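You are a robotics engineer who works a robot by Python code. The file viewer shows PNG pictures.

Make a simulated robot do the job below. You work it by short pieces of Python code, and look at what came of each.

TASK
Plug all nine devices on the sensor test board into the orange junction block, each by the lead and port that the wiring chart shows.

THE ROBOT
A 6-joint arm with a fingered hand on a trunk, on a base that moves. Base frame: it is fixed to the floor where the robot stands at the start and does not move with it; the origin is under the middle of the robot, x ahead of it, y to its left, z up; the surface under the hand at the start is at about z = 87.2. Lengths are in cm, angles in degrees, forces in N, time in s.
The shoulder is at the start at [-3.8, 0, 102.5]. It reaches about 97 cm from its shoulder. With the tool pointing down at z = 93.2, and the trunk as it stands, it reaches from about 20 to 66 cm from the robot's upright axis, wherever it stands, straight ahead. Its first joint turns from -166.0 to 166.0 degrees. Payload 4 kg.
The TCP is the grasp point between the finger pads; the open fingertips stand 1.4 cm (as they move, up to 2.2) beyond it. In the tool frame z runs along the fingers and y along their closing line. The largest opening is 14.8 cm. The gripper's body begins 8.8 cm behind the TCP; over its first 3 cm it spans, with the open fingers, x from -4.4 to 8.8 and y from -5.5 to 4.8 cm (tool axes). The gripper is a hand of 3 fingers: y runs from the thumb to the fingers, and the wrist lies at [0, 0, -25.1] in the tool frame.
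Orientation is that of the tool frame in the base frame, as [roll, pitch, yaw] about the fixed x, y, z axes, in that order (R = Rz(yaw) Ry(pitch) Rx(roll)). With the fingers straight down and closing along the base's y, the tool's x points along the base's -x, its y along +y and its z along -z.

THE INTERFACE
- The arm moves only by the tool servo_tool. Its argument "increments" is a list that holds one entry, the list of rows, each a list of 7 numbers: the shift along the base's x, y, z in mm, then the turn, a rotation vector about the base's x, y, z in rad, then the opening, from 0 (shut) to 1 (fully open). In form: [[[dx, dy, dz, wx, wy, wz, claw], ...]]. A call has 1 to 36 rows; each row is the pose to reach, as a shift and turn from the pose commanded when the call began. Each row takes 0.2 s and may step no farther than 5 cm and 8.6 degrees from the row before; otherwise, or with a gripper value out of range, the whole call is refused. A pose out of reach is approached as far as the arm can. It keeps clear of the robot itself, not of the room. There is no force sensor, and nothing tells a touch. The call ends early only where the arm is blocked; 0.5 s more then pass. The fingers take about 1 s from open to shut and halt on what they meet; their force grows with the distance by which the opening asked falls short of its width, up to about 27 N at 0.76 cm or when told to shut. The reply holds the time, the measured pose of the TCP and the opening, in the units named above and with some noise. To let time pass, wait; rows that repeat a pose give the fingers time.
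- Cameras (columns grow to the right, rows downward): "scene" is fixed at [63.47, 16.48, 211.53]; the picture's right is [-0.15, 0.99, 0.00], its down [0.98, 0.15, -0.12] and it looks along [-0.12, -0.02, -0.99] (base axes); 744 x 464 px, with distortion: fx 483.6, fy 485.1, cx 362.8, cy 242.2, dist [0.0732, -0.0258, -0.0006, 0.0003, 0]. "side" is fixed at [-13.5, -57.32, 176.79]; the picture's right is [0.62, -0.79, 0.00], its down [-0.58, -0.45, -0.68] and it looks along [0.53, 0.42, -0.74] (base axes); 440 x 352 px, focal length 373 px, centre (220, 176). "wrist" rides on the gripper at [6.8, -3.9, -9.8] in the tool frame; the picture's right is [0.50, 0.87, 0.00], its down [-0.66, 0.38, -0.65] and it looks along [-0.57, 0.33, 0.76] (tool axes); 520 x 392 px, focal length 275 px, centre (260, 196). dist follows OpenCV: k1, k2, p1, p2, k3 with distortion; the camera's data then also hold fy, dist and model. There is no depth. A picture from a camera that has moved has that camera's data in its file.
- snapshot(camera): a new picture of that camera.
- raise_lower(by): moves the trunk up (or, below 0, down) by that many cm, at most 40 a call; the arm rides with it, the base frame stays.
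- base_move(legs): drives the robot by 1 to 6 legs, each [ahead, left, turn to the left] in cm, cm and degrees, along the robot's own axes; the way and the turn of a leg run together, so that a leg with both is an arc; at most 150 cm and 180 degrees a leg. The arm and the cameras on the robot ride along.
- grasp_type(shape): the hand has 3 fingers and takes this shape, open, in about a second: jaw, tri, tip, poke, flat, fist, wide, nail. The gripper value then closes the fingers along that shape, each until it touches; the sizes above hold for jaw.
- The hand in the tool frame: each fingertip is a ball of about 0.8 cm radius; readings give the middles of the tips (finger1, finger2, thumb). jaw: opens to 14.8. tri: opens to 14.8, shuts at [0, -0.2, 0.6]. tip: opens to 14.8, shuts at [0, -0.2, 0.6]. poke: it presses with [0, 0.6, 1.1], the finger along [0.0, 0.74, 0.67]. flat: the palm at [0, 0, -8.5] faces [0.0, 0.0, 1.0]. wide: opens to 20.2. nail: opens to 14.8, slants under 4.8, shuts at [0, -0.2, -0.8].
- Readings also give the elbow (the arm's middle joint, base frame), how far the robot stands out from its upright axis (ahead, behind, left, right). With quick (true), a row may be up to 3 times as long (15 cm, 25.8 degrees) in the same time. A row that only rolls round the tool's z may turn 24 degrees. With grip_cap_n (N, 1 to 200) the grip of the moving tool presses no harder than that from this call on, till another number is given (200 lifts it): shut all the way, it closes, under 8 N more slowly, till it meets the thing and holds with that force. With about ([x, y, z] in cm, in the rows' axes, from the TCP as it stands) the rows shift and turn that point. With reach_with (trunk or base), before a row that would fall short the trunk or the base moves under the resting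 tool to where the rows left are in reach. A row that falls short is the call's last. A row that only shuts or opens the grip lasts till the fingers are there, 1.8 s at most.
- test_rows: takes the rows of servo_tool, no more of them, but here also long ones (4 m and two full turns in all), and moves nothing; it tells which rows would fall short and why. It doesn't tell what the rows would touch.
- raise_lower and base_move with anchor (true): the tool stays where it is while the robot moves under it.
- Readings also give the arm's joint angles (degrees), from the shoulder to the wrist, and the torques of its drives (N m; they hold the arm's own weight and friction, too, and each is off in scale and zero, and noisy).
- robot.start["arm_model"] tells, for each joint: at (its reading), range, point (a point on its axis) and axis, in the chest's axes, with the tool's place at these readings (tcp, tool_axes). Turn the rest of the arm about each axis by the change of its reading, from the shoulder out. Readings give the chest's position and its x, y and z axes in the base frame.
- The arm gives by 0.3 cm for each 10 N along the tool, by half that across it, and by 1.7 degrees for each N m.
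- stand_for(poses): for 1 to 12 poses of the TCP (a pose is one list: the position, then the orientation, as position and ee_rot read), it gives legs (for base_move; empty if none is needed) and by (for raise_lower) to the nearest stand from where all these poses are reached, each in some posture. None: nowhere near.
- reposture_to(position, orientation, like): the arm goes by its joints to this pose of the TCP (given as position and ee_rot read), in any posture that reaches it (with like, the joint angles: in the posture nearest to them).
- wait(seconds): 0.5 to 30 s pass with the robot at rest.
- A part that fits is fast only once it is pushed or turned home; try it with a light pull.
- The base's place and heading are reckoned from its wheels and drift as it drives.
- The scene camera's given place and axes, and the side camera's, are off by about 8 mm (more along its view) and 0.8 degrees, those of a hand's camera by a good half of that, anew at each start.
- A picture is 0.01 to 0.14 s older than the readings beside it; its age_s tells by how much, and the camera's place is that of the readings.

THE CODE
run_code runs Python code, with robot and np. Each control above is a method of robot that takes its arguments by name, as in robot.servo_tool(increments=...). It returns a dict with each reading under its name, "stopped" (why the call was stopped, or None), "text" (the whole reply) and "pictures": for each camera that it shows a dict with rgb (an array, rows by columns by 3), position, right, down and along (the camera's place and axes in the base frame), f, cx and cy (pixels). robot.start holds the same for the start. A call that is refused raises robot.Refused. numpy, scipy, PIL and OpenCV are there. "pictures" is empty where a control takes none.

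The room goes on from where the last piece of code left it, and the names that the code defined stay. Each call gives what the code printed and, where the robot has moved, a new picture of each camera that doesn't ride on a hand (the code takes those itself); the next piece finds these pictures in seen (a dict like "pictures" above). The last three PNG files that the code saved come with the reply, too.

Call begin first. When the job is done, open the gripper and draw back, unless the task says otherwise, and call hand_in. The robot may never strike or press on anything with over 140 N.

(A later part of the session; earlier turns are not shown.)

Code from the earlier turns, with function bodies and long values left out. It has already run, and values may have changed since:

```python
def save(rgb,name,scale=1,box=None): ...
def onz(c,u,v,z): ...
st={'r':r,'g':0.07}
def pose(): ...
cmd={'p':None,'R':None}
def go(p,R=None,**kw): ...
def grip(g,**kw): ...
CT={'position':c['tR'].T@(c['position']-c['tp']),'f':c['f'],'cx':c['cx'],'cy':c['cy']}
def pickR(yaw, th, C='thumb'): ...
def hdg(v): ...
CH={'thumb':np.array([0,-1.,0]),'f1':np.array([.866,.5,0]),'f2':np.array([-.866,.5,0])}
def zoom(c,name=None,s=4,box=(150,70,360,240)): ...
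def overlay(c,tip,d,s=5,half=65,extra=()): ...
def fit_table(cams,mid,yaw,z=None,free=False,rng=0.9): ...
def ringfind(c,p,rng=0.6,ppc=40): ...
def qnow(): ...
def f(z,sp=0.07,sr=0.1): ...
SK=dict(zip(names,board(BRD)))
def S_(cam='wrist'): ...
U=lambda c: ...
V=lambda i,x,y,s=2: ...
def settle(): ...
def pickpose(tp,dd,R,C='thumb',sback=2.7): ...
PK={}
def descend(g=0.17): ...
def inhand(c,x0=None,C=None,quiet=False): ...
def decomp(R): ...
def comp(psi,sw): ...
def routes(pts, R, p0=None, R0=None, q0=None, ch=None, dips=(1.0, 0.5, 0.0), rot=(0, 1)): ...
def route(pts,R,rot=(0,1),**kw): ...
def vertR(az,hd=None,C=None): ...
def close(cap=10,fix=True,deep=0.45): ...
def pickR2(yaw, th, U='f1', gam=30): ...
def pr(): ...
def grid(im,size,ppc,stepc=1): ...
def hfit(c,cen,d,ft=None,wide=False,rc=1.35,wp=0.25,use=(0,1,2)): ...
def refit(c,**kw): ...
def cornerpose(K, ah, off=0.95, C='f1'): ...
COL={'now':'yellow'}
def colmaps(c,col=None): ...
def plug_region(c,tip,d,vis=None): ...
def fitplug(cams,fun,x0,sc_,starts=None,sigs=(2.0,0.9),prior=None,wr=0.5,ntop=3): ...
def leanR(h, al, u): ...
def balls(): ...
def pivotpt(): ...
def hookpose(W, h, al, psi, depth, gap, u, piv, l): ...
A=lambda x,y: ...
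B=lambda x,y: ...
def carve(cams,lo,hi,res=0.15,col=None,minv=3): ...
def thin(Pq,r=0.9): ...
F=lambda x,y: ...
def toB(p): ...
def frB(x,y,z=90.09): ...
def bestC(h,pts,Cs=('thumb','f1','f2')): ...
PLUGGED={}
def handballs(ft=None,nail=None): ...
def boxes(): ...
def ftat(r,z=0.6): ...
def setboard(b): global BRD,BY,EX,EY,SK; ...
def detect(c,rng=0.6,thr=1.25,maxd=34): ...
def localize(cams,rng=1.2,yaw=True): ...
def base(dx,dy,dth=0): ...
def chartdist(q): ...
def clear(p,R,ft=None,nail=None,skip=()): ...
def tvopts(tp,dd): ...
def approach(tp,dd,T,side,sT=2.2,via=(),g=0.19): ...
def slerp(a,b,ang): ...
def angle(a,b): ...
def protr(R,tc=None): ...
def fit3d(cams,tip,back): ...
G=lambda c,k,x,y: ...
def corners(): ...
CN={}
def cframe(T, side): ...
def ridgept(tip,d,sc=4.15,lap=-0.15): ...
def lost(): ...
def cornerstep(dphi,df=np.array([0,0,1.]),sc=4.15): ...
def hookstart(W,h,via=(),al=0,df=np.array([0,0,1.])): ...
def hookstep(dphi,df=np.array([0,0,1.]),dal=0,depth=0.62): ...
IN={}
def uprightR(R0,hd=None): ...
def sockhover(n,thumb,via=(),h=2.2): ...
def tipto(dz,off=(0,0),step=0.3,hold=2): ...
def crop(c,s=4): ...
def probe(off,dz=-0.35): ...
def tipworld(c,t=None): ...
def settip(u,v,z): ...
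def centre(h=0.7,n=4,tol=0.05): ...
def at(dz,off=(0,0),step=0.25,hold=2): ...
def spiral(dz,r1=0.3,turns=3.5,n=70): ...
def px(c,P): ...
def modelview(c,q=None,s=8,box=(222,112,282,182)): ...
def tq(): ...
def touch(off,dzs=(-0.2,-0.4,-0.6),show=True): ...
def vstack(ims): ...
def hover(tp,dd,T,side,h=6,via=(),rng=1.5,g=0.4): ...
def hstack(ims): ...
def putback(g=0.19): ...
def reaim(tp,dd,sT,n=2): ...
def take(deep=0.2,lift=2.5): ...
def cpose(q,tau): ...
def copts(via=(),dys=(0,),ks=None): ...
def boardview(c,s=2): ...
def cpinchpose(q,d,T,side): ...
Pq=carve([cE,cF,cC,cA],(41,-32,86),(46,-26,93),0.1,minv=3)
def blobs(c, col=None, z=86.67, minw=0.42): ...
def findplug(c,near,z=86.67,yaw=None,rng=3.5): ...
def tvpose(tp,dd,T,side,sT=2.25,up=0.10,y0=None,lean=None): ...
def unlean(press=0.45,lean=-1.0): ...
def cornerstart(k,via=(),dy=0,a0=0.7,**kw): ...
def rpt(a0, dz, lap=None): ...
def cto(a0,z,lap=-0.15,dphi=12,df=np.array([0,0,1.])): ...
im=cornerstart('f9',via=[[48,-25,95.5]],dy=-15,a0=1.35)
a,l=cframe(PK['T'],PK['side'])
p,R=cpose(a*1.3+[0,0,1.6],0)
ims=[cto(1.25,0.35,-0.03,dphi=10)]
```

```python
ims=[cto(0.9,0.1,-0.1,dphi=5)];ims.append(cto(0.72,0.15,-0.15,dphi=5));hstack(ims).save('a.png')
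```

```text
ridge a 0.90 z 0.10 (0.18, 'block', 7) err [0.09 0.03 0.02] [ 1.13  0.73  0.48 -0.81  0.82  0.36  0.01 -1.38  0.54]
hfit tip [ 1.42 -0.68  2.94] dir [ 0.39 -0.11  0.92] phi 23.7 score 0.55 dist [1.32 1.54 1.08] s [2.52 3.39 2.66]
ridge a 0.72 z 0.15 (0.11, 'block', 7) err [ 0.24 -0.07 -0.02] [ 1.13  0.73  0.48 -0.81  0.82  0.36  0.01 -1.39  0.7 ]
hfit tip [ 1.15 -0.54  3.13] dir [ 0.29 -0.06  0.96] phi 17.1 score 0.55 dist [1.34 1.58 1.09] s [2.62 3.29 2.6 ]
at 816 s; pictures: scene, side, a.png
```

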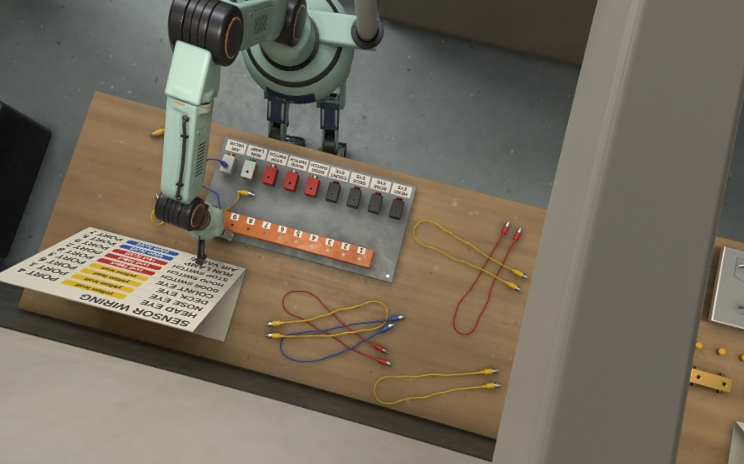

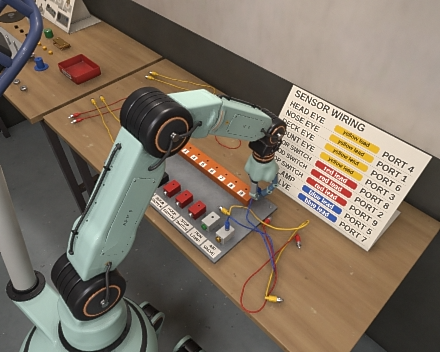

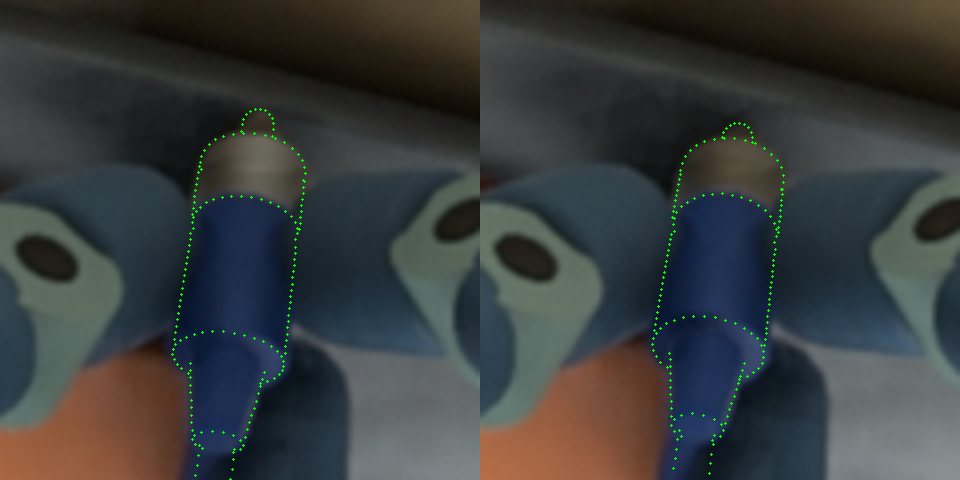

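```python
def offcorner(cap=12):
    a,l=cframe(PK['T'],PK['side']);pp,RR=cmd['p'],cmd['R'];q=RR.T@(corners()[CN['k']][0]-pp)
    grip(0,grip_cap_n=5);go(pp-RR@(a*0.45-l*0.2)+[0,0,0.2],step=0.25);grip(0,grip_cap_n=cap);go(cmd['p']+[0,0,4.5],step=0.8,hold=1)
    c=S_();print(np.array(st['r']['fingertips']).ravel())
    if lost(): raise RuntimeError('plug lost')
    return refit(c,rc=1.3,wide=True)
i1=offcorner()
def insopts(n,ths=range(0,360,30),via=()):
    for th in ths:
        R=uprightR(pickR(th,0));p=SK[n]-R@PK['htp'];w,Q,d=routes(list(via)+[p+[0,0,4]],R)
        print(th,'cam hdg %.0f'%hdg(R@[7,-3.7,0]),clear(p-[0,0,0.95],R),(round(d),Q[-1].round()) if w else 'no route')
print(hdg(cmd['R']@CH['thumb']));insopts('p7');save(i1,'a.png')
```

```text
[ 0.73  0.81  0.53 -0.73  0.56  0.32  0.07 -1.32  0.55]
hfit tip [ 0.76 -0.27  3.15] dir [ 0.17 -0.    0.99] phi 9.5 score 0.48 dist [1.15 1.3  1.09] s [2.59 3.04 2.67]
67.61325556591522
0 cam hdg -62 (0.84, 'block', 0) no route
30 cam hdg -32 (0.84, 'block', 0) (-38, array([  1.,  16.,  90.,   9.,  69., 145.]))
60 cam hdg -2 (0.84, 'block', 0) (-8, array([ -1.,  18.,  87.,   5.,  73., 119.]))
90 cam hdg 28 (0.84, 'block', 0) (22, array([-3., 19., 85., -0., 75., 93.]))
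120 cam hdg 58 (0.84, 'block', 0) (52, array([-5., 19., 86., -5., 74., 67.]))
150 cam hdg 88 (0.84, 'block', 0) (82, array([ -7.,  17.,  89., -10.,  70.,  41.]))
180 cam hdg 118 (0.84, 'block', 0) (112, array([ -8.,  14.,  93., -12.,  64.,  13.]))
210 cam hdg 148 (0.84, 'block', 0) (142, array([ -8.,  11.,  98., -12.,  57., -16.]))
240 cam hdg 178 (0.84, 'block', 0) (172, array([ -6.,   9., 101.,  -8.,  52., -49.]))
270 cam hdg -152 (0.84, 'block', 0) (202, array([ -4.,   8., 103.,  -2.,  49., -86.]))
300 cam hdg -122 (0.84, 'block', 0) (232, array([  -1.,    8.,  102.,    6.,   51., -123.]))
330 cam hdg -92 (0.84, 'block', 0) (262, array([   1.,   10.,   99.,   10.,   56., -157.]))
at 820 s; pictures: scene, side, a.png
```

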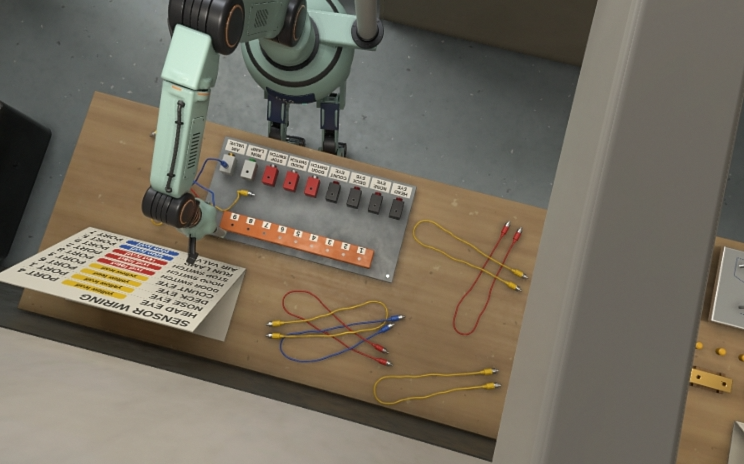

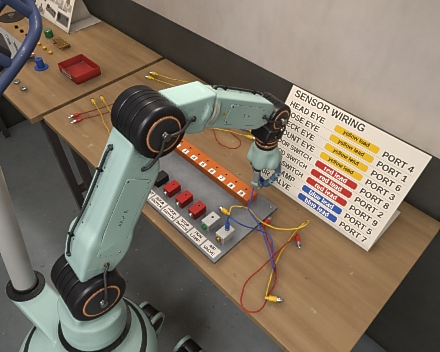

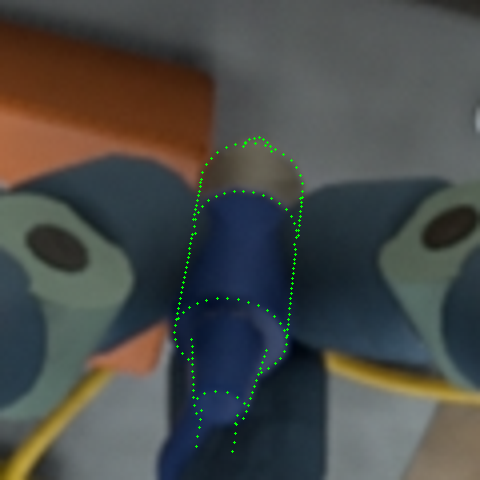

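```python
def down_touch(p,z1=-0.7,z0=0.45,dz=0.13,thr=2.0):
    # lower from p+z0 until the arm shows a load; returns the free-contact command height offset
    go(p+[0,0,z0+0.25],hold=0,step=0.5);go(p+[0,0,z0],hold=1,step=0.25);t0=np.array(tq());z=z0;log=[]
    while z>z1:
        z-=dz;go(p+[0,0,z],hold=1,step=0.25);t=np.array(tq())-t0;ld=0.5*(t[0]+2*t[1]);log.append('%.2f:%.1f'%(z,ld))
        if ld>thr: break
    print('touch',' '.join(log),'pose z %.2f'%(pose()[0][2]-p[2]))
    return z+ld/0.5*0.03 if ld>thr else None
def survey(d=0.8):
    R=IN['R'];q=IN['q'];cam=R@(CT['position']-PK['htp']);u=-cam[:2]/np.linalg.norm(cam[:2]);IN['u']=u
    p=q+[*(u*d),0]-R@PK['htp'];go(p+[0,0,1.0],R,step=0.5)
    zc=down_touch(p)
    if zc is None: raise RuntimeError('no touch')
    c=S_();i1=refit(c,rc=1.25);uv=px(CT,PK['htp']);t=onz(c,uv[0],uv[1],q[2]);qq,s=ringfind(c,q,0.5)
    print('zc %.2f'%zc,'tip-q',(t-qq)[:2],'expected',u*d,'ring %.2f'%s,(qq-q)[:2],'tip z by fit %.2f'%(tipworld(c)[2]-q[2]))
    IN.update(p0=cmd['p']+[*(qq-t)[:2],0],qs=qq,c=c,s=s);IN['p0'][2]=p[2]+zc
    go(cmd['p']+[0,0,0.5],step=0.25)
    return hstack([i1,modelview(c,qq,s=6,box=(220,100,290,180))])
i0=sockhover('p7',68);i1=survey();hstack([i0,i1]).save('a.png')
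```

```text
hfit tip [ 0.72 -0.29  3.21] dir [ 0.16 -0.01  0.99] phi 9.4 score 0.46 dist [1.17 1.27 1.06] s [2.65 3.09 2.72]
socket [ 0.32 -0.17  0.  ] 1.62 [('p4', array([ 0.34, -0.2 ])), ('p5', array([ 0.33, -0.18])), ('p6', array([ 0.33, -0.17])), ('p7', array([ 0.32, -0.17])), ('p8', array([ 0.33, -0.16])), ('p9', array([ 0.32, -0.14])), ('HOOD', array([ 0.34, -0.13])), ('RUN', array([ 0.33, -0.11]))]
(0.97, 'block', 0)
touch 0.32:0.0 0.19:-0.6 0.06:-0.3 -0.07:0.2 -0.20:0.4 -0.33:2.5 pose z -0.06
hfit tip [ 0.6  -0.25  3.19] dir [0.13 0.   0.99] phi 7.4 score 0.39 dist [1.16 1.25 0.98] s [2.62 3.02 2.54]
zc -0.18 tip-q [-0.88 -0.05] expected [-0.8  -0.01] ring 1.45 [-0.09  0.03] tip z by fit 0.01
at 832 s; pictures: scene, side, a.png
```

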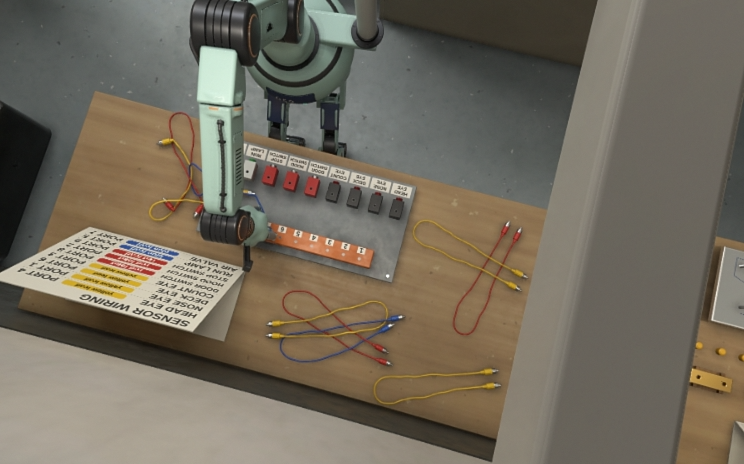

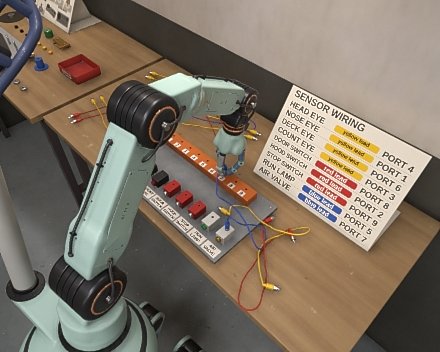

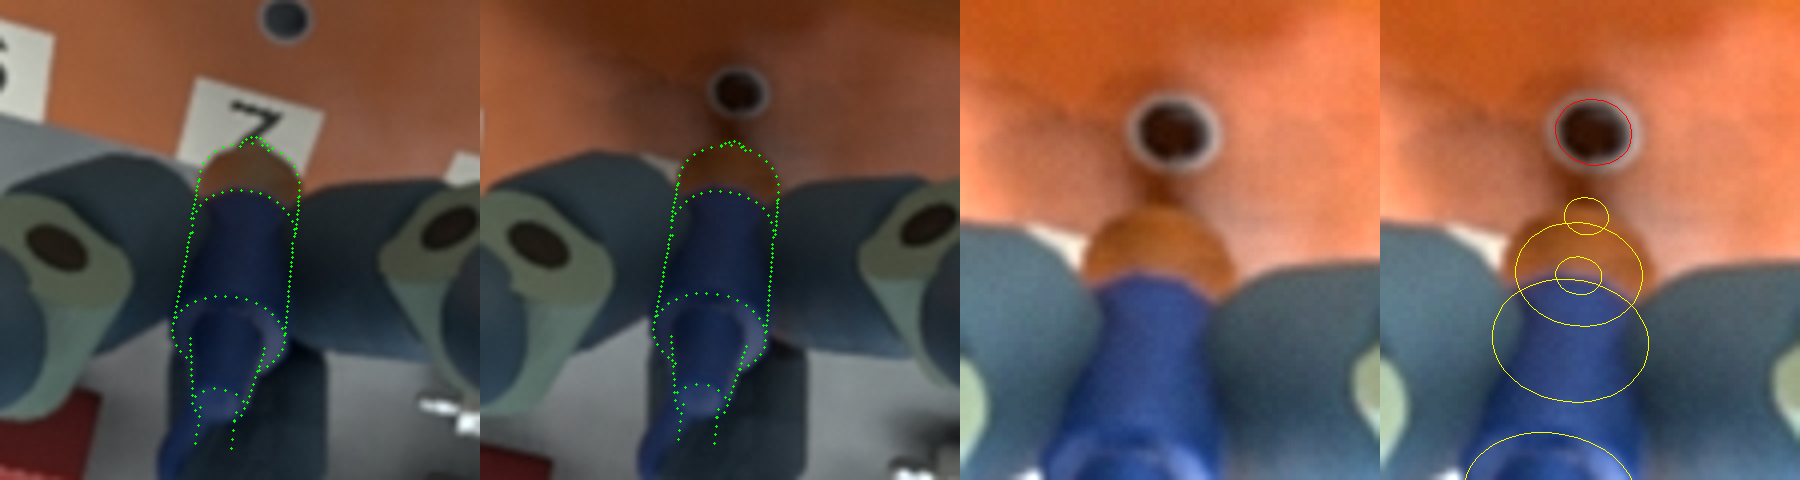

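```python
def push(off=(0,0),stages=(-0.3,-0.6)):
    # first look whether the pin enters; returns depth reached
    p0=IN['p0']+[off[0],off[1],0]
    go(p0+[0,0,0.45],hold=0,step=0.3);go(p0+[0,0,0.2],hold=1,step=0.25);IN['t0']=np.array(tq());IN['off']=np.array(off,float)
    for dz in stages: d,ld=pushto(dz)
    return d,ld
def pushto(dz,off=None):
    off=IN['off'] if off is None else off
    go(IN['p0']+[off[0],off[1],dz],hold=2,step=0.2);t=np.array(tq())-IN['t0'];ld=t[0]+2*t[1];e=pose()[0]-cmd['p']
    print('dz %.2f depth %.2f load %.1f'%(dz,-dz-e[2],ld),'by load %.2f'%(-dz-0.03*ld),e[:2]);return -dz-e[2],ld
push();c=S_();modelview(c,IN['qs'],s=6,box=(220,100,290,180)).save('a.png')
```

```text
dz -0.30 depth 0.09 load 6.0 by load 0.12 [ 0.02 -0.  ]
dz -0.60 depth 0.35 load 9.1 by load 0.33 [ 0.06 -0.  ]
at 835 s; pictures: scene, side, a.png
```

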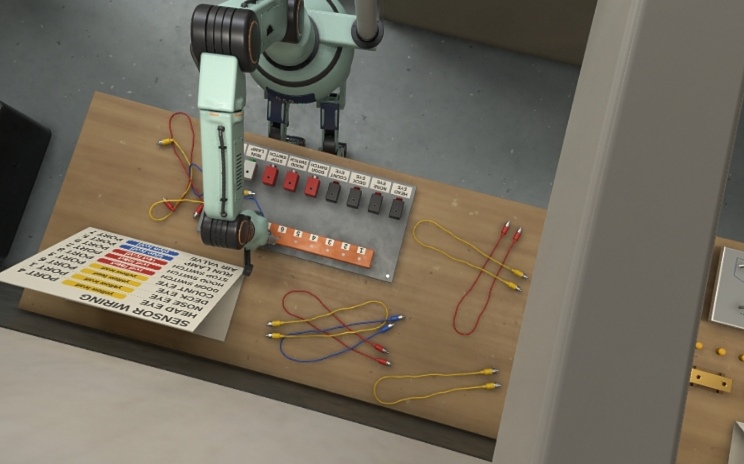

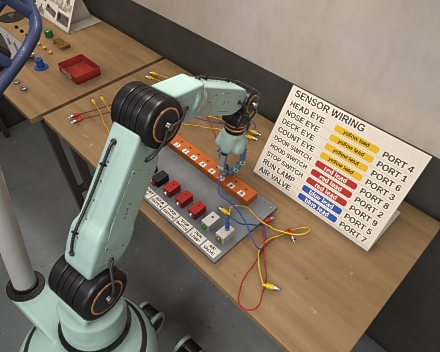

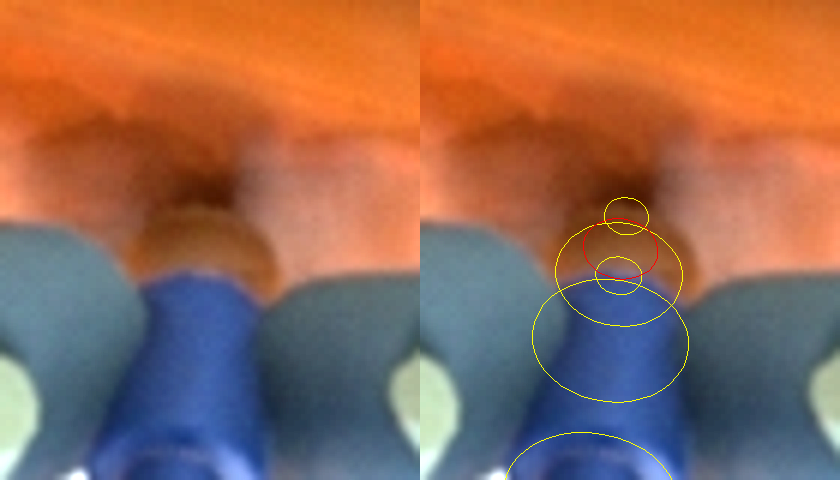

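```python
def seat(maxload=21,g=0.25,lift=True):
    dz=cmd['p'][2]-IN['p0'][2];hist=[]
    while dz>-2.2:
        dz-=0.25;d,ld=pushto(dz);hist.append((d,ld))
        if ld>maxload: break
    c=S_();im=modelview(c,IN['qs'],s=5,box=(220,100,290,190));ft=np.array(st['r']['fingertips'])
    d=np.mean([hist[-1][0],-dz-0.03*hist[-1][1]]);IN['d']=d;print('seated depth %.2f'%d)
    return im
def release(g=0.25):
    d=IN['d'];pushto(-d-0.1);dd_,ld=pushto(-d+0.14);print('pull: depth %.2f load %.1f'%(dd_,ld))
    pushto(-d-0.55);pushto(-d-0.03)
    grip(g);c=S_();go(cmd['p']+[0,0,3],step=0.6);go(cmd['p']+[0,0,6],step=2,hold=1);PLUGGED[IN['n']]=1
    c2=S_();return hstack([zoom(c,s=2,box=(160,70,360,270)),zoom(c2,s=1,box=(0,0,520,392))])
seat().save('a.png')
```

```text
dz -0.85 depth 0.35 load 11.6 by load 0.50 [ 0.01 -0.03]
dz -1.10 depth 0.62 load 11.8 by load 0.75 [-0.02 -0.04]
dz -1.35 depth 0.84 load 13.0 by load 0.96 [-0.13  0.07]
dz -1.60 depth 0.98 load 12.9 by load 1.21 [-0.15  0.12]
dz -1.85 depth 1.19 load 13.9 by load 1.43 [-0.22 -0.  ]
dz -2.10 depth 1.49 load 10.8 by load 1.78 [-0.23  0.05]
dz -2.35 depth 1.45 load 16.0 by load 1.87 [-0.16  0.23]
seated depth 1.66
at 842 s; pictures: scene, side, a.png
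```

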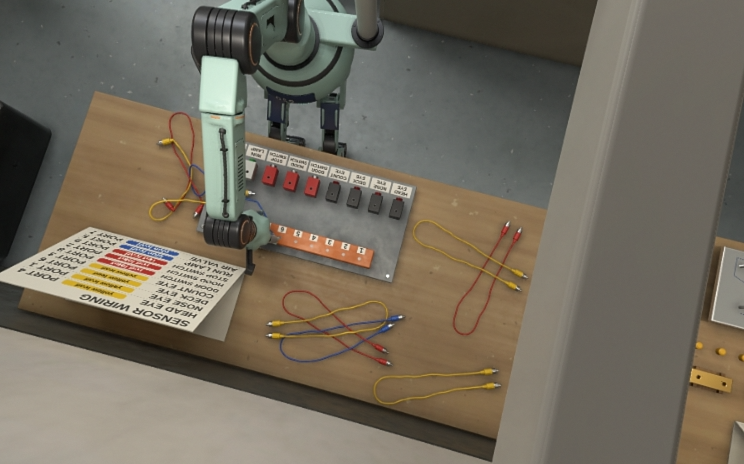

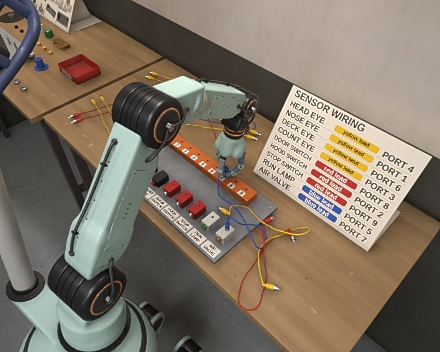

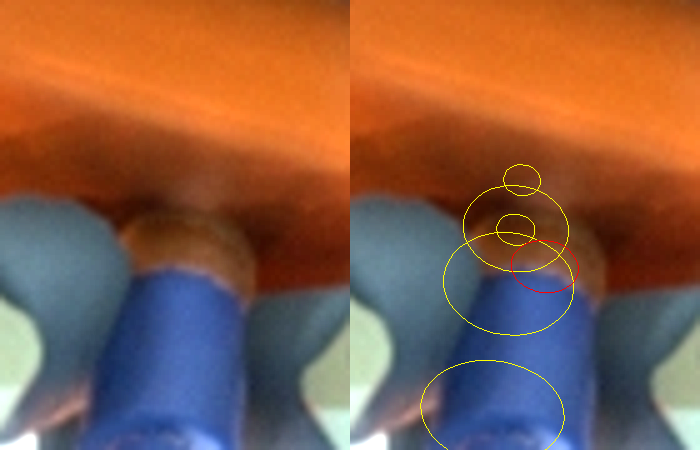

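```python
print(st['r']['fingertips']);pushto(-1.55);grip(0.25);c=S_();go(cmd['p']+[0,0,3],step=0.6,hold=1);c2=S_()
def sockview(c,n,s=6,h=32):
    u=px(c,SK[n]+[0,0,1.0]);box=(int(u[0])-h,int(u[1])-h,int(u[0])+h,int(u[1])+h);return zoom(c,s=s,box=box)
def fitstand(cams,n,q=None):
    q=SK[n] if q is None else q
    def fun(x):
        d=np.array([x[3]/4,x[4]/4,-1.]);d/=np.linalg.norm(d);return q+[x[0],x[1],0]+d*x[2],d
    x,s=fitplug(cams,fun,[0,0,0.88,0,0],[0.1]*5,[np.array([i,j,k,0,0]) for i in(-.2,0,.2) for j in (-.2,0,.2) for k in (-.4,-.2,0,.2)])
    print(n,'stand fit',x,round(s,2));return fun(x)
tp,dd=fitstand([c,c2],'p7',IN['qs'])
hstack([overlay(c,tp,dd,s=5,half=45),overlay(c2,tp,dd,s=5,half=45)]).save('a.png');save(zoom(c2,s=2,box=(0,0,520,392)),'b.png')
```

```text
[[-0.01, 0.94, 0.27], [-0.71, 0.18, 0.33], [-0.03, -0.97, 0.49]]
dz -1.55 depth 1.51 load -2.4 by load 1.62 [-0.27  0.12]
p7 stand fit [-0.11 -0.03  0.93  0.11 -0.03] 0.48
at 846 s; pictures: scene, side, a.png, b.png
```

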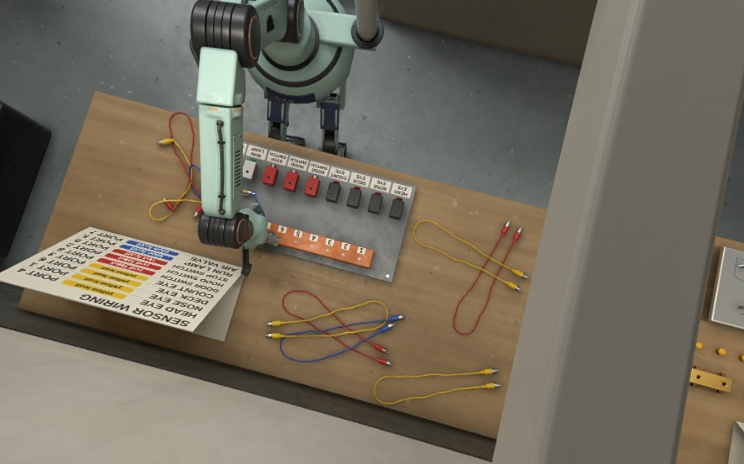

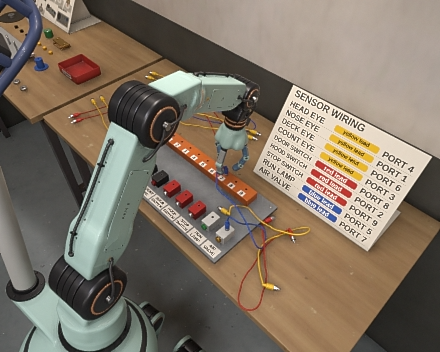

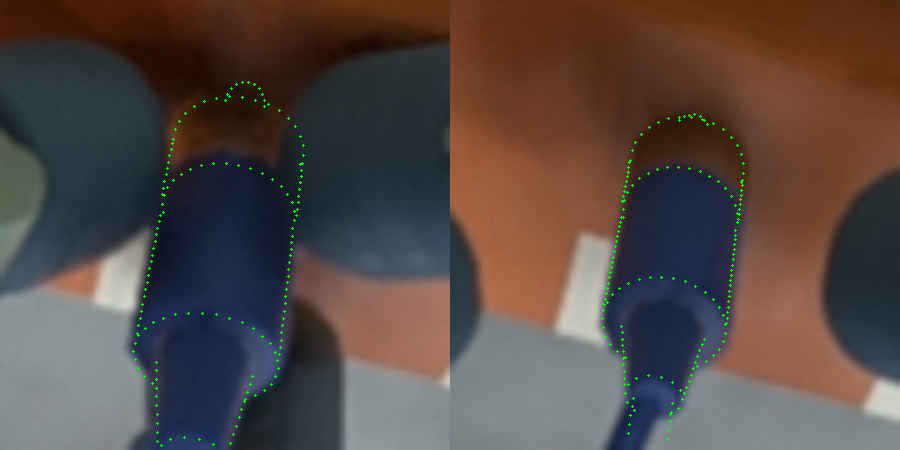

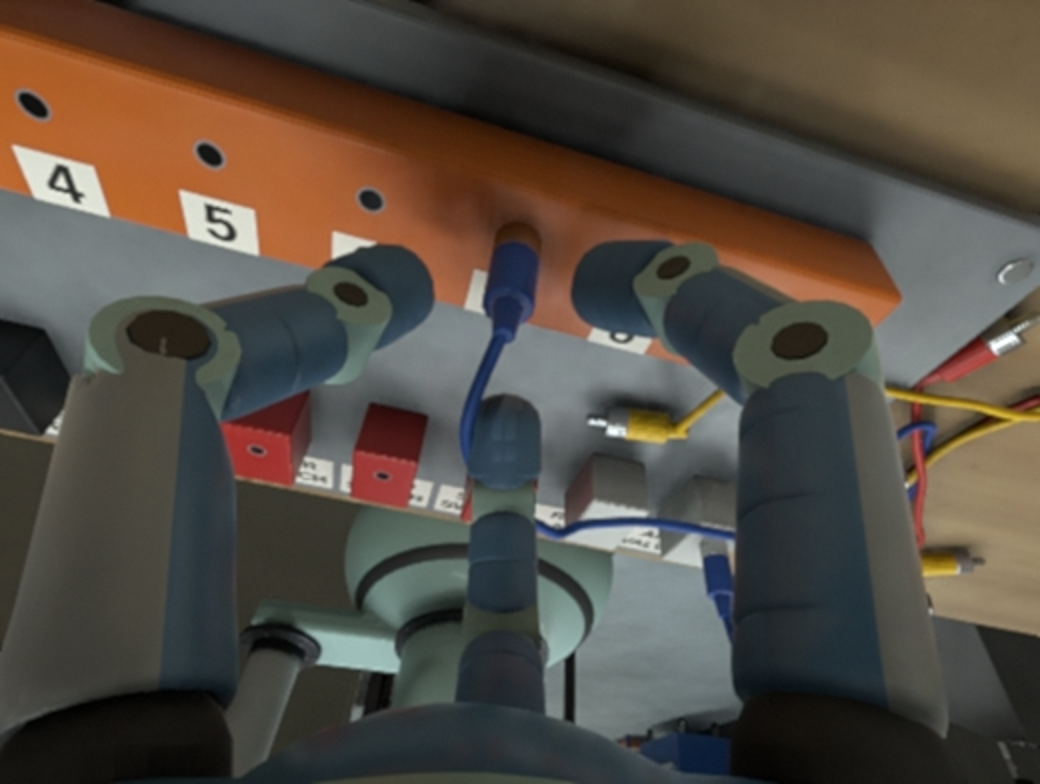

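```python
def repress(q,R=None,cap=20,g=0.16,pre=True):
    R=comp(decomp(cmd['R'])[0],np.zeros_like(decomp(cmd['R'])[1])) if R is None else R
    p=np.array([q[0],q[1],90.09+2.45])-R@[0,-0.05,0]
    if pre: go(p+[0,0,2.0],R,g=g,step=0.8)
    go(p,R,g=g,step=0.5,hold=1);grip(0,grip_cap_n=cap);z0=pose()[0][2];t0=np.array(tq());c0=S_();out=[]
    for dz in (-0.35,-0.75,0.0,0.2,-0.6,0):
        go(p+[0,0,dz],R,step=0.2,hold=2);t=np.array(tq())-t0;out.append('%.2f: moved %.2f load %.1f'%(dz,pose()[0][2]-z0,t[0]+2*t[1]))
        if dz==0.2: c1=S_()
    print(' | '.join(out),np.array(st['r']['fingertips']).ravel());c2=S_()
    return hstack([zoom(k,s=4,box=(210,105,290,225)) for k in (c0,c1,c2)])
print(decomp(cmd['R']));repress(IN['qs']).save('a.png')
```

```text
(np.float64(67.98336335181592), array([0.06, 0.15, 0.  ]))
-0.35: moved -0.13 load 8.0 | -0.75: moved -0.19 load 17.4 | 0.00: moved 0.00 load 0.9 | 0.20: moved 0.02 load -5.2 | -0.60: moved -0.27 load 13.8 | 0.00: moved -0.16 load 3.4 [ 1.15  0.68  0.59 -0.92  0.6   0.44 -0.01 -1.17  0.56]
at 857 s; pictures: scene, side, a.png
```

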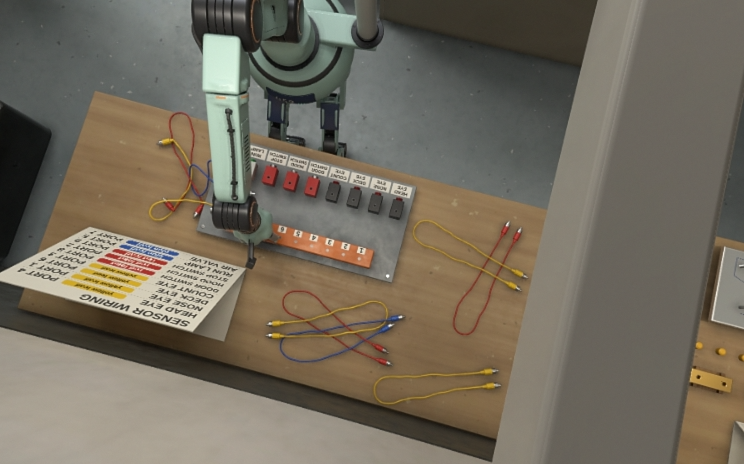

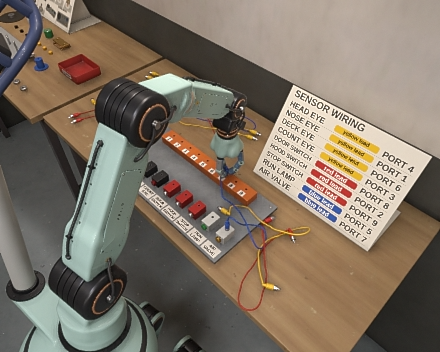

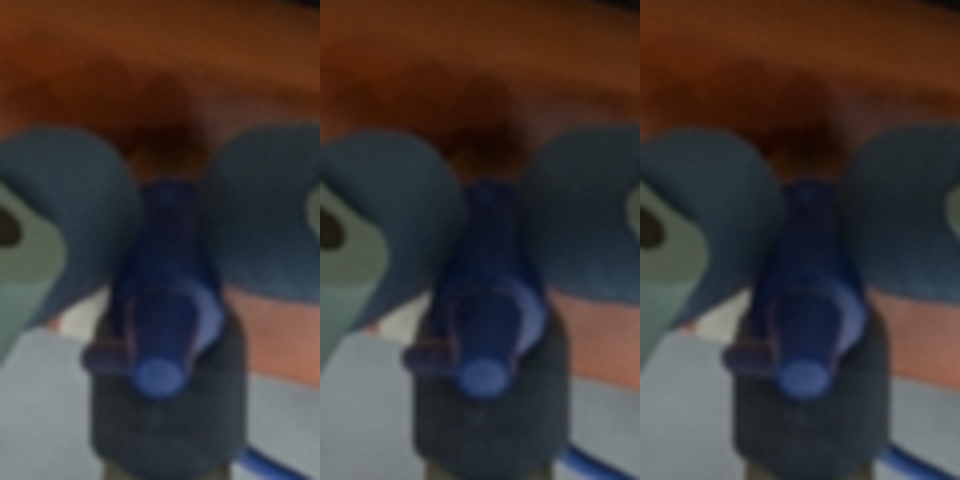

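```python
def letgo(n,g=0.25,h=7):
    grip(g);go(cmd['p']+[0,0,3],step=0.6);go(cmd['p']+[0,0,h],step=2,hold=1);PLUGGED[n]=1
letgo('p7');c=S_();localize([c],0.7,yaw=False)
go([47,-25,106],g=0.7,hold=1);c1=S_()
save(zoom(c1,s=2,box=(0,0,520,392)),'a.png');save(zoom(S_('side'),s=4,box=(175,160,345,320)),'b.png')
```

```text
board shift [ 0.22 -0.02] yaw 0.00 n 8 res med 0.02 max 0.06
at 863 s; pictures: scene, side, a.png, b.png
```

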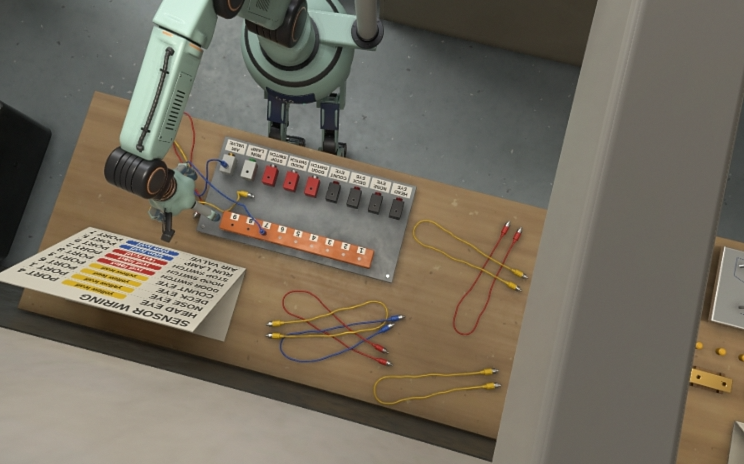

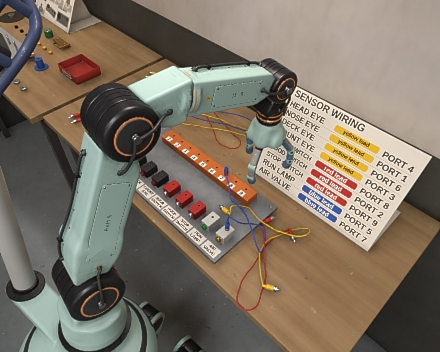

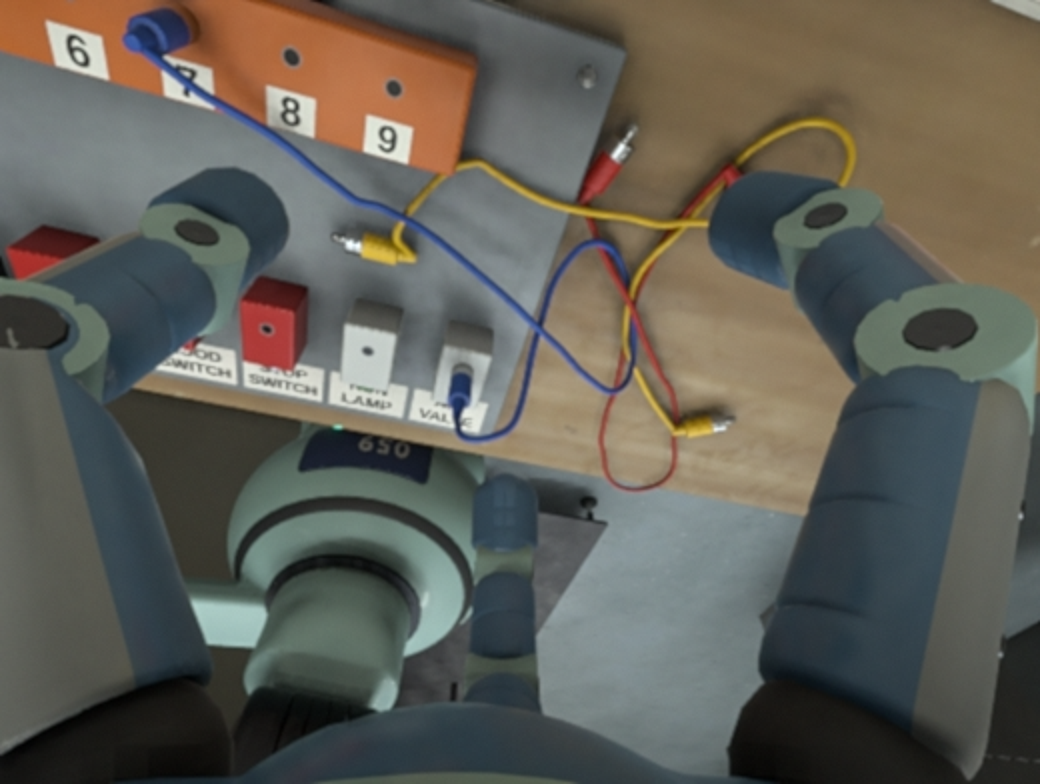

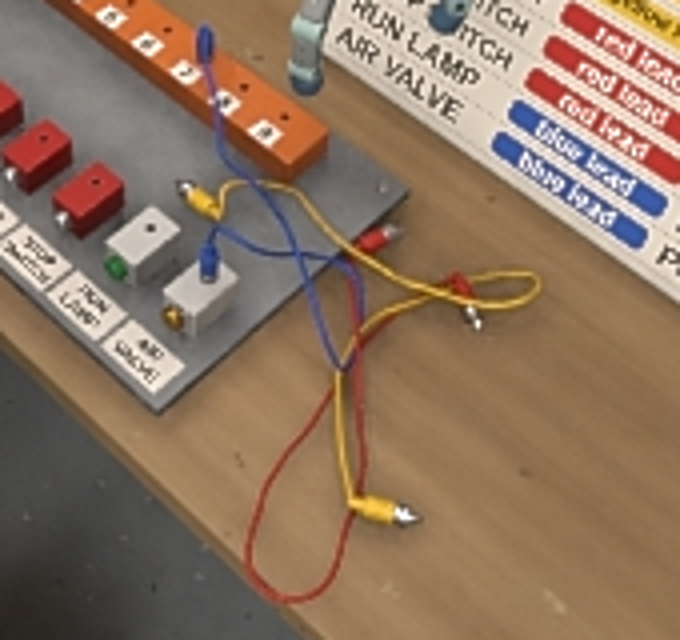

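```python
go([41,-36,101],g=0.9,hold=1);cA=S_();print(clear(*pose()))
go([35,-40,100],hold=1);cB=S_()
save(zoom(cA,s=3,box=(90,0,430,260)),'a.png');save(zoom(cB,s=3,box=(60,0,400,260)),'b.png')
```

```text
(11.62, 'block', 14)
at 865 s; pictures: scene, side, a.png, b.png
```

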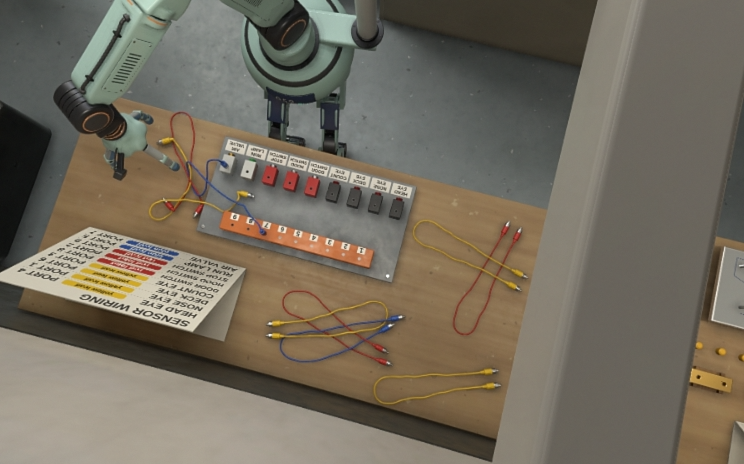

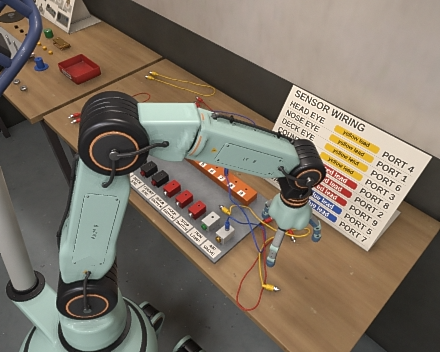

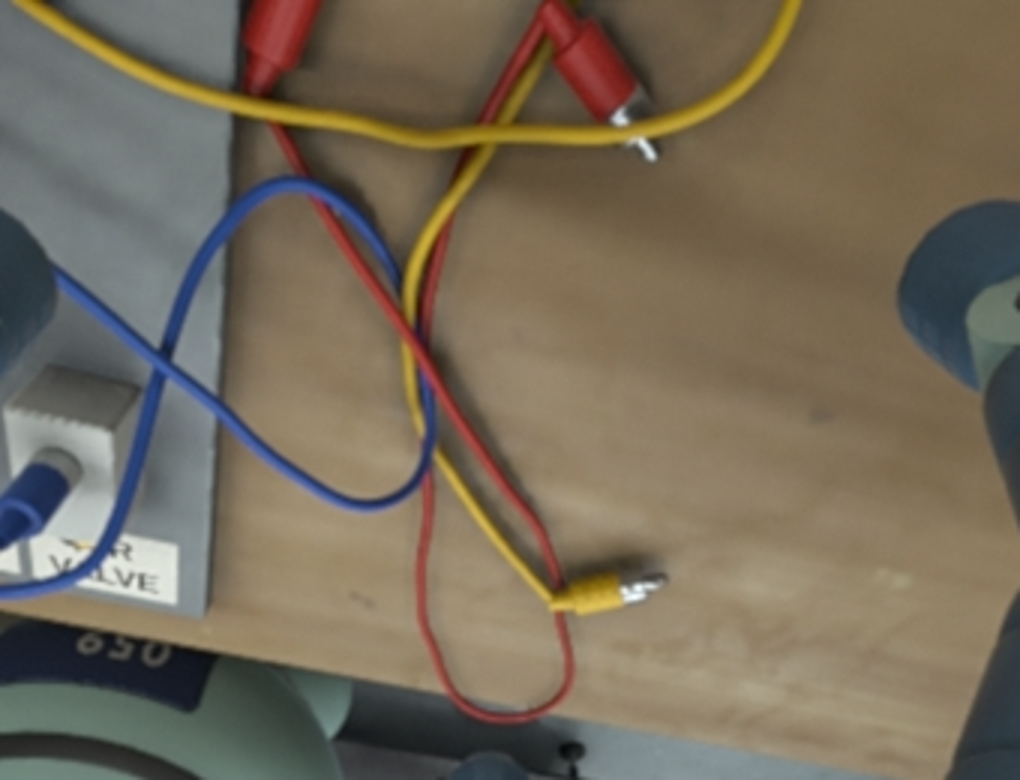

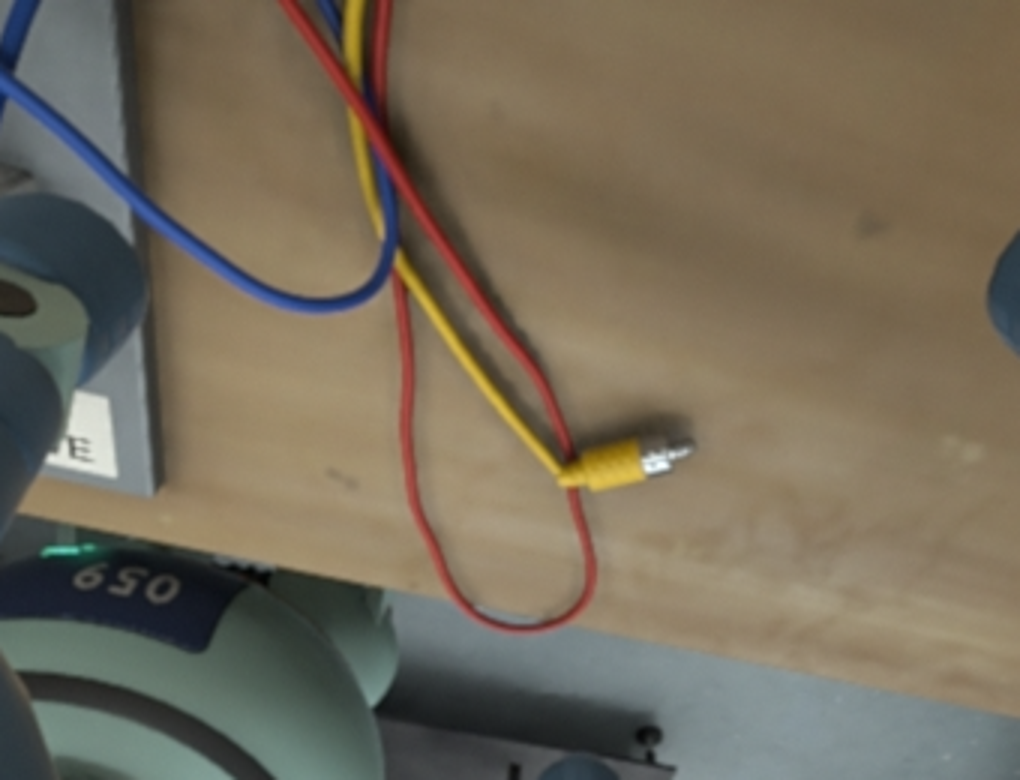

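```python
go([46,-38,98],g=0.9,hold=1);settle();cC=S_();go([45,-30,99],hold=1);settle();cD=S_();print(clear(*pose()))
COL['now']='red';print(blobs(cC))
r2=findplug(cC,(43.5,-39));r1=findplug(cC,(45,-31))
for nm,r in (('r2',r2),('r1',r1)):
    tp,dd,s=fit_table([cC,cD],r[0]-2.7*r[1],hdg(r[1]),86.7,free=True,rng=0);print(nm,tp,dd,round(hdg(dd),1),round(s,2),toB(tp))
Pq=carve([cA,cC,cD,c1],(38,-50,86),(52,-24,95),0.2,col='yellow',minv=3);Pq=Pq[np.argsort(Pq[:,1])];print(thin(Pq,1.3))
hstack([zoom(cC,s=2,box=(90,0,430,260)),zoom(cD,s=2,box=(90,0,430,260))]).save('a.png')
```

```text
(7.57, 'block', 14)
[(array([ 45.3 , -37.73,  86.67]), (250, 98), 146)]
plug [ 43.46 -39.89  86.67] -129.3 0.72
Traceback (most recent call last):
  File "code155", line 3, in <module>
    r2=findplug(cC,(43.5,-39));r1=findplug(cC,(45,-31))
                                  ~~~~~~~~^^^^^^^^^^^^^
  File "code136", line 15, in findplug
    m=B[0][0];fun=lambda x:(np.array([x[0],x[1],z])+2.7*uv2(x[2]*20),uv2(x[2]*20))
      ~^^^
IndexError: list index out of range
at 869 s; pictures: scene, side
```

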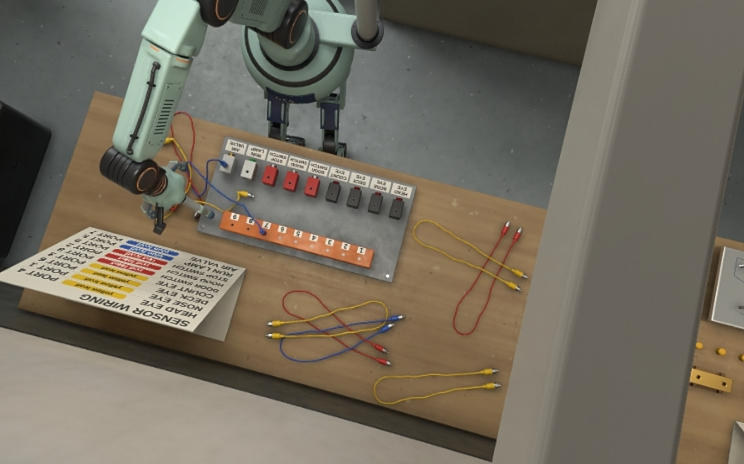

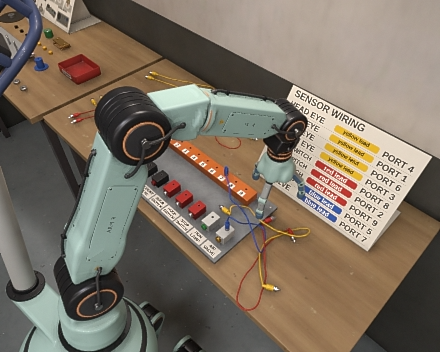

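```python
print(blobs(cD));r1=findplug(cD,(45,-31))
for nm,r in (('r2',r2),('r1',r1)):
    tp,dd,s=fit_table([cC,cD],r[0]-2.7*r[1],hdg(r[1]),86.7,free=True,rng=0);print(nm,tp,dd,round(hdg(dd),1),round(s,2),toB(tp))
Pq=carve([cA,cC,cD,c1],(38,-50,86),(52,-24,95),0.2,col='yellow',minv=3);Pq=Pq[np.argsort(Pq[:,1])];print(thin(Pq,1.5).round(1).tolist())
hstack([zoom(cC,s=2,box=(90,0,430,260)),zoom(cD,s=2,box=(90,0,430,260))]).save('a.png')
```

```text
[(array([ 45.08, -29.77,  86.67]), (253, 86), 116), (array([ 45.39, -37.67,  86.67]), (348, 96), 149), (array([ 31.23, -11.12,  86.67]), (62, 191), 257)]
plug [ 47.84 -30.99  86.67] -23.6 0.74
r2 [ 43.56 -39.62  85.62] [-0.62 -0.68 -0.39] -132.5 0.73 [ -2.28 -37.36  85.62]
r1 [ 47.61 -31.04  86.25] [ 0.91 -0.42 -0.04] -24.7 0.72 [  0.63 -28.32  86.25]
[[47.8, -41.9, 87.1], [49.2, -40.5, 86.9], [47.3, -40.9, 88.4], [44.7, -40.1, 87.7], [49.5, -39.9, 88.7], [43.9, -38.7, 86.8], [44.7, -38.9, 88.8], [49.9, -38.7, 90.9], [48.5, -38.3, 86.6], [49.2, -38.4, 88.0], [50.0, -38.0, 93.1], [43.9, -36.6, 87.6], [46.8, -37.0, 86.3], [43.9, -35.8, 86.2], [50.0, -37.4, 94.7], [44.7, -35.8, 89.6], [44.2, -36.2, 88.7], [46.5, -36.1, 93.5], [45.4, -36.3, 86.4], [47.2, -36.4, 94.8], [45.6, -35.9, 91.5], [42.6, -34.3, 86.7], [43.6, -33.8, 88.0], [40.1, -33.8, 86.4], [38.4, -33.6, 86.2], [43.2, -31.8, 86.8], [46.8, -32.6, 94.8], [43.7, -30.9, 88.3], [43.1, -29.5, 86.6], [43.7, -28.1, 87.9], [43.5, -26.5, 86.6], [43.0, -27.8, 86.0], [44.6, -26.0, 88.7], [44.3, -24.9, 86.9]]
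at 869 s; pictures: a.png
```

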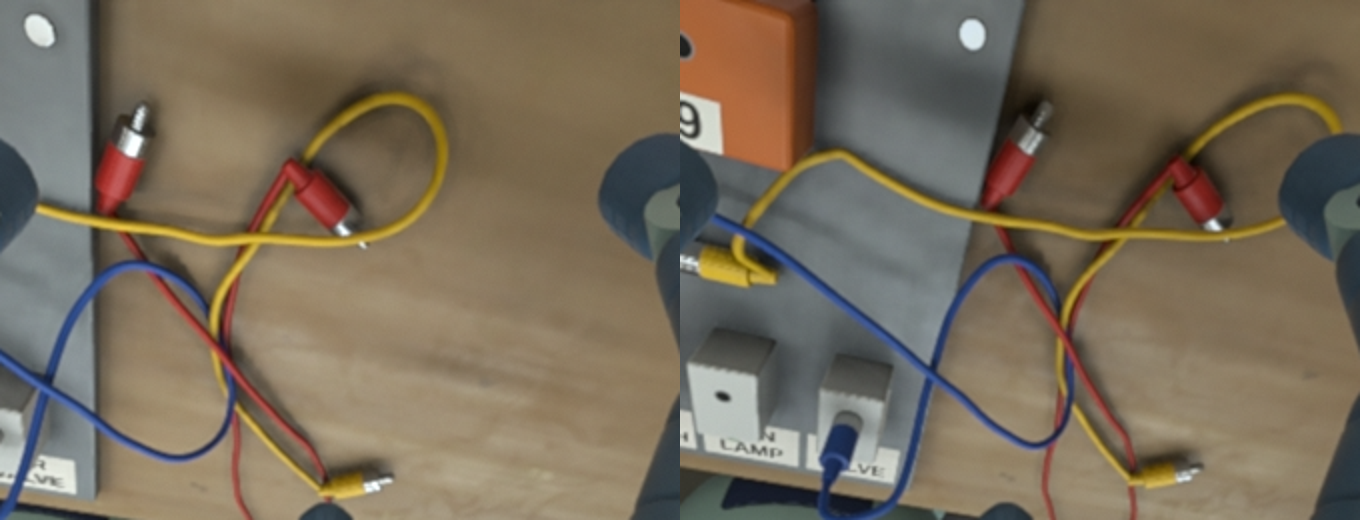

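```python
COL['now']='yellow'
go([39,-26,100],g=0.6,hold=1);settle();cE=S_();go([52,-25,99],hold=1);settle();cF=S_();print(clear(*pose()))
Pq=carve([cE,cF,cD,c1],(38,-34,86),(50,-16,95),0.12,col='yellow',minv=3)
for y in np.arange(-32,-19,1.5):
    m=abs(Pq[:,1]-y)<0.2
    if m.any(): print(Pq[m].mean(0),Pq[m,2].min().round(1),Pq[m,2].max().round(1))
Pb=carve([cE,cF,cD,c1],(34,-34,86),(50,-10,97),0.15,col='blue',minv=3);print(thin(Pb[np.argsort(Pb[:,1])],2).round(1).tolist())
hstack([zoom(cE,s=1,box=(0,0,520,392)),zoom(cF,s=1,box=(0,0,520,392))]).save('a.png')
```

```text
(6.62, 'chart', 0)
[ 43.32 -31.96  87.03] 86.2 87.8
[ 43.2  -30.51  86.85] 86.0 87.8
[ 43.33 -28.98  87.03] 86.0 88.0
[ 43.55 -27.53  87.16] 86.5 87.8
[ 44.03 -25.98  87.23] 86.5 87.9
[ 44.5  -24.64  87.05] 86.5 87.6
[ 45.13 -22.96  87.56] 86.5 88.5
[ 44.36 -21.4   88.82] 88.8 88.9
[ 40.3  -19.94  88.41] 86.2 90.8
[[41.2, -31.5, 86.8], [40.9, -28.8, 89.0], [37.8, -27.5, 90.8], [36.0, -27.8, 89.0], [39.6, -26.3, 91.8], [35.0, -24.1, 94.9], [34.5, -25.4, 96.4], [40.9, -23.7, 90.5], [34.4, -23.8, 92.3], [42.2, -20.7, 89.6], [43.1, -18.1, 89.4], [45.1, -15.8, 90.7]]
at 872 s; pictures: scene, side, a.png
```

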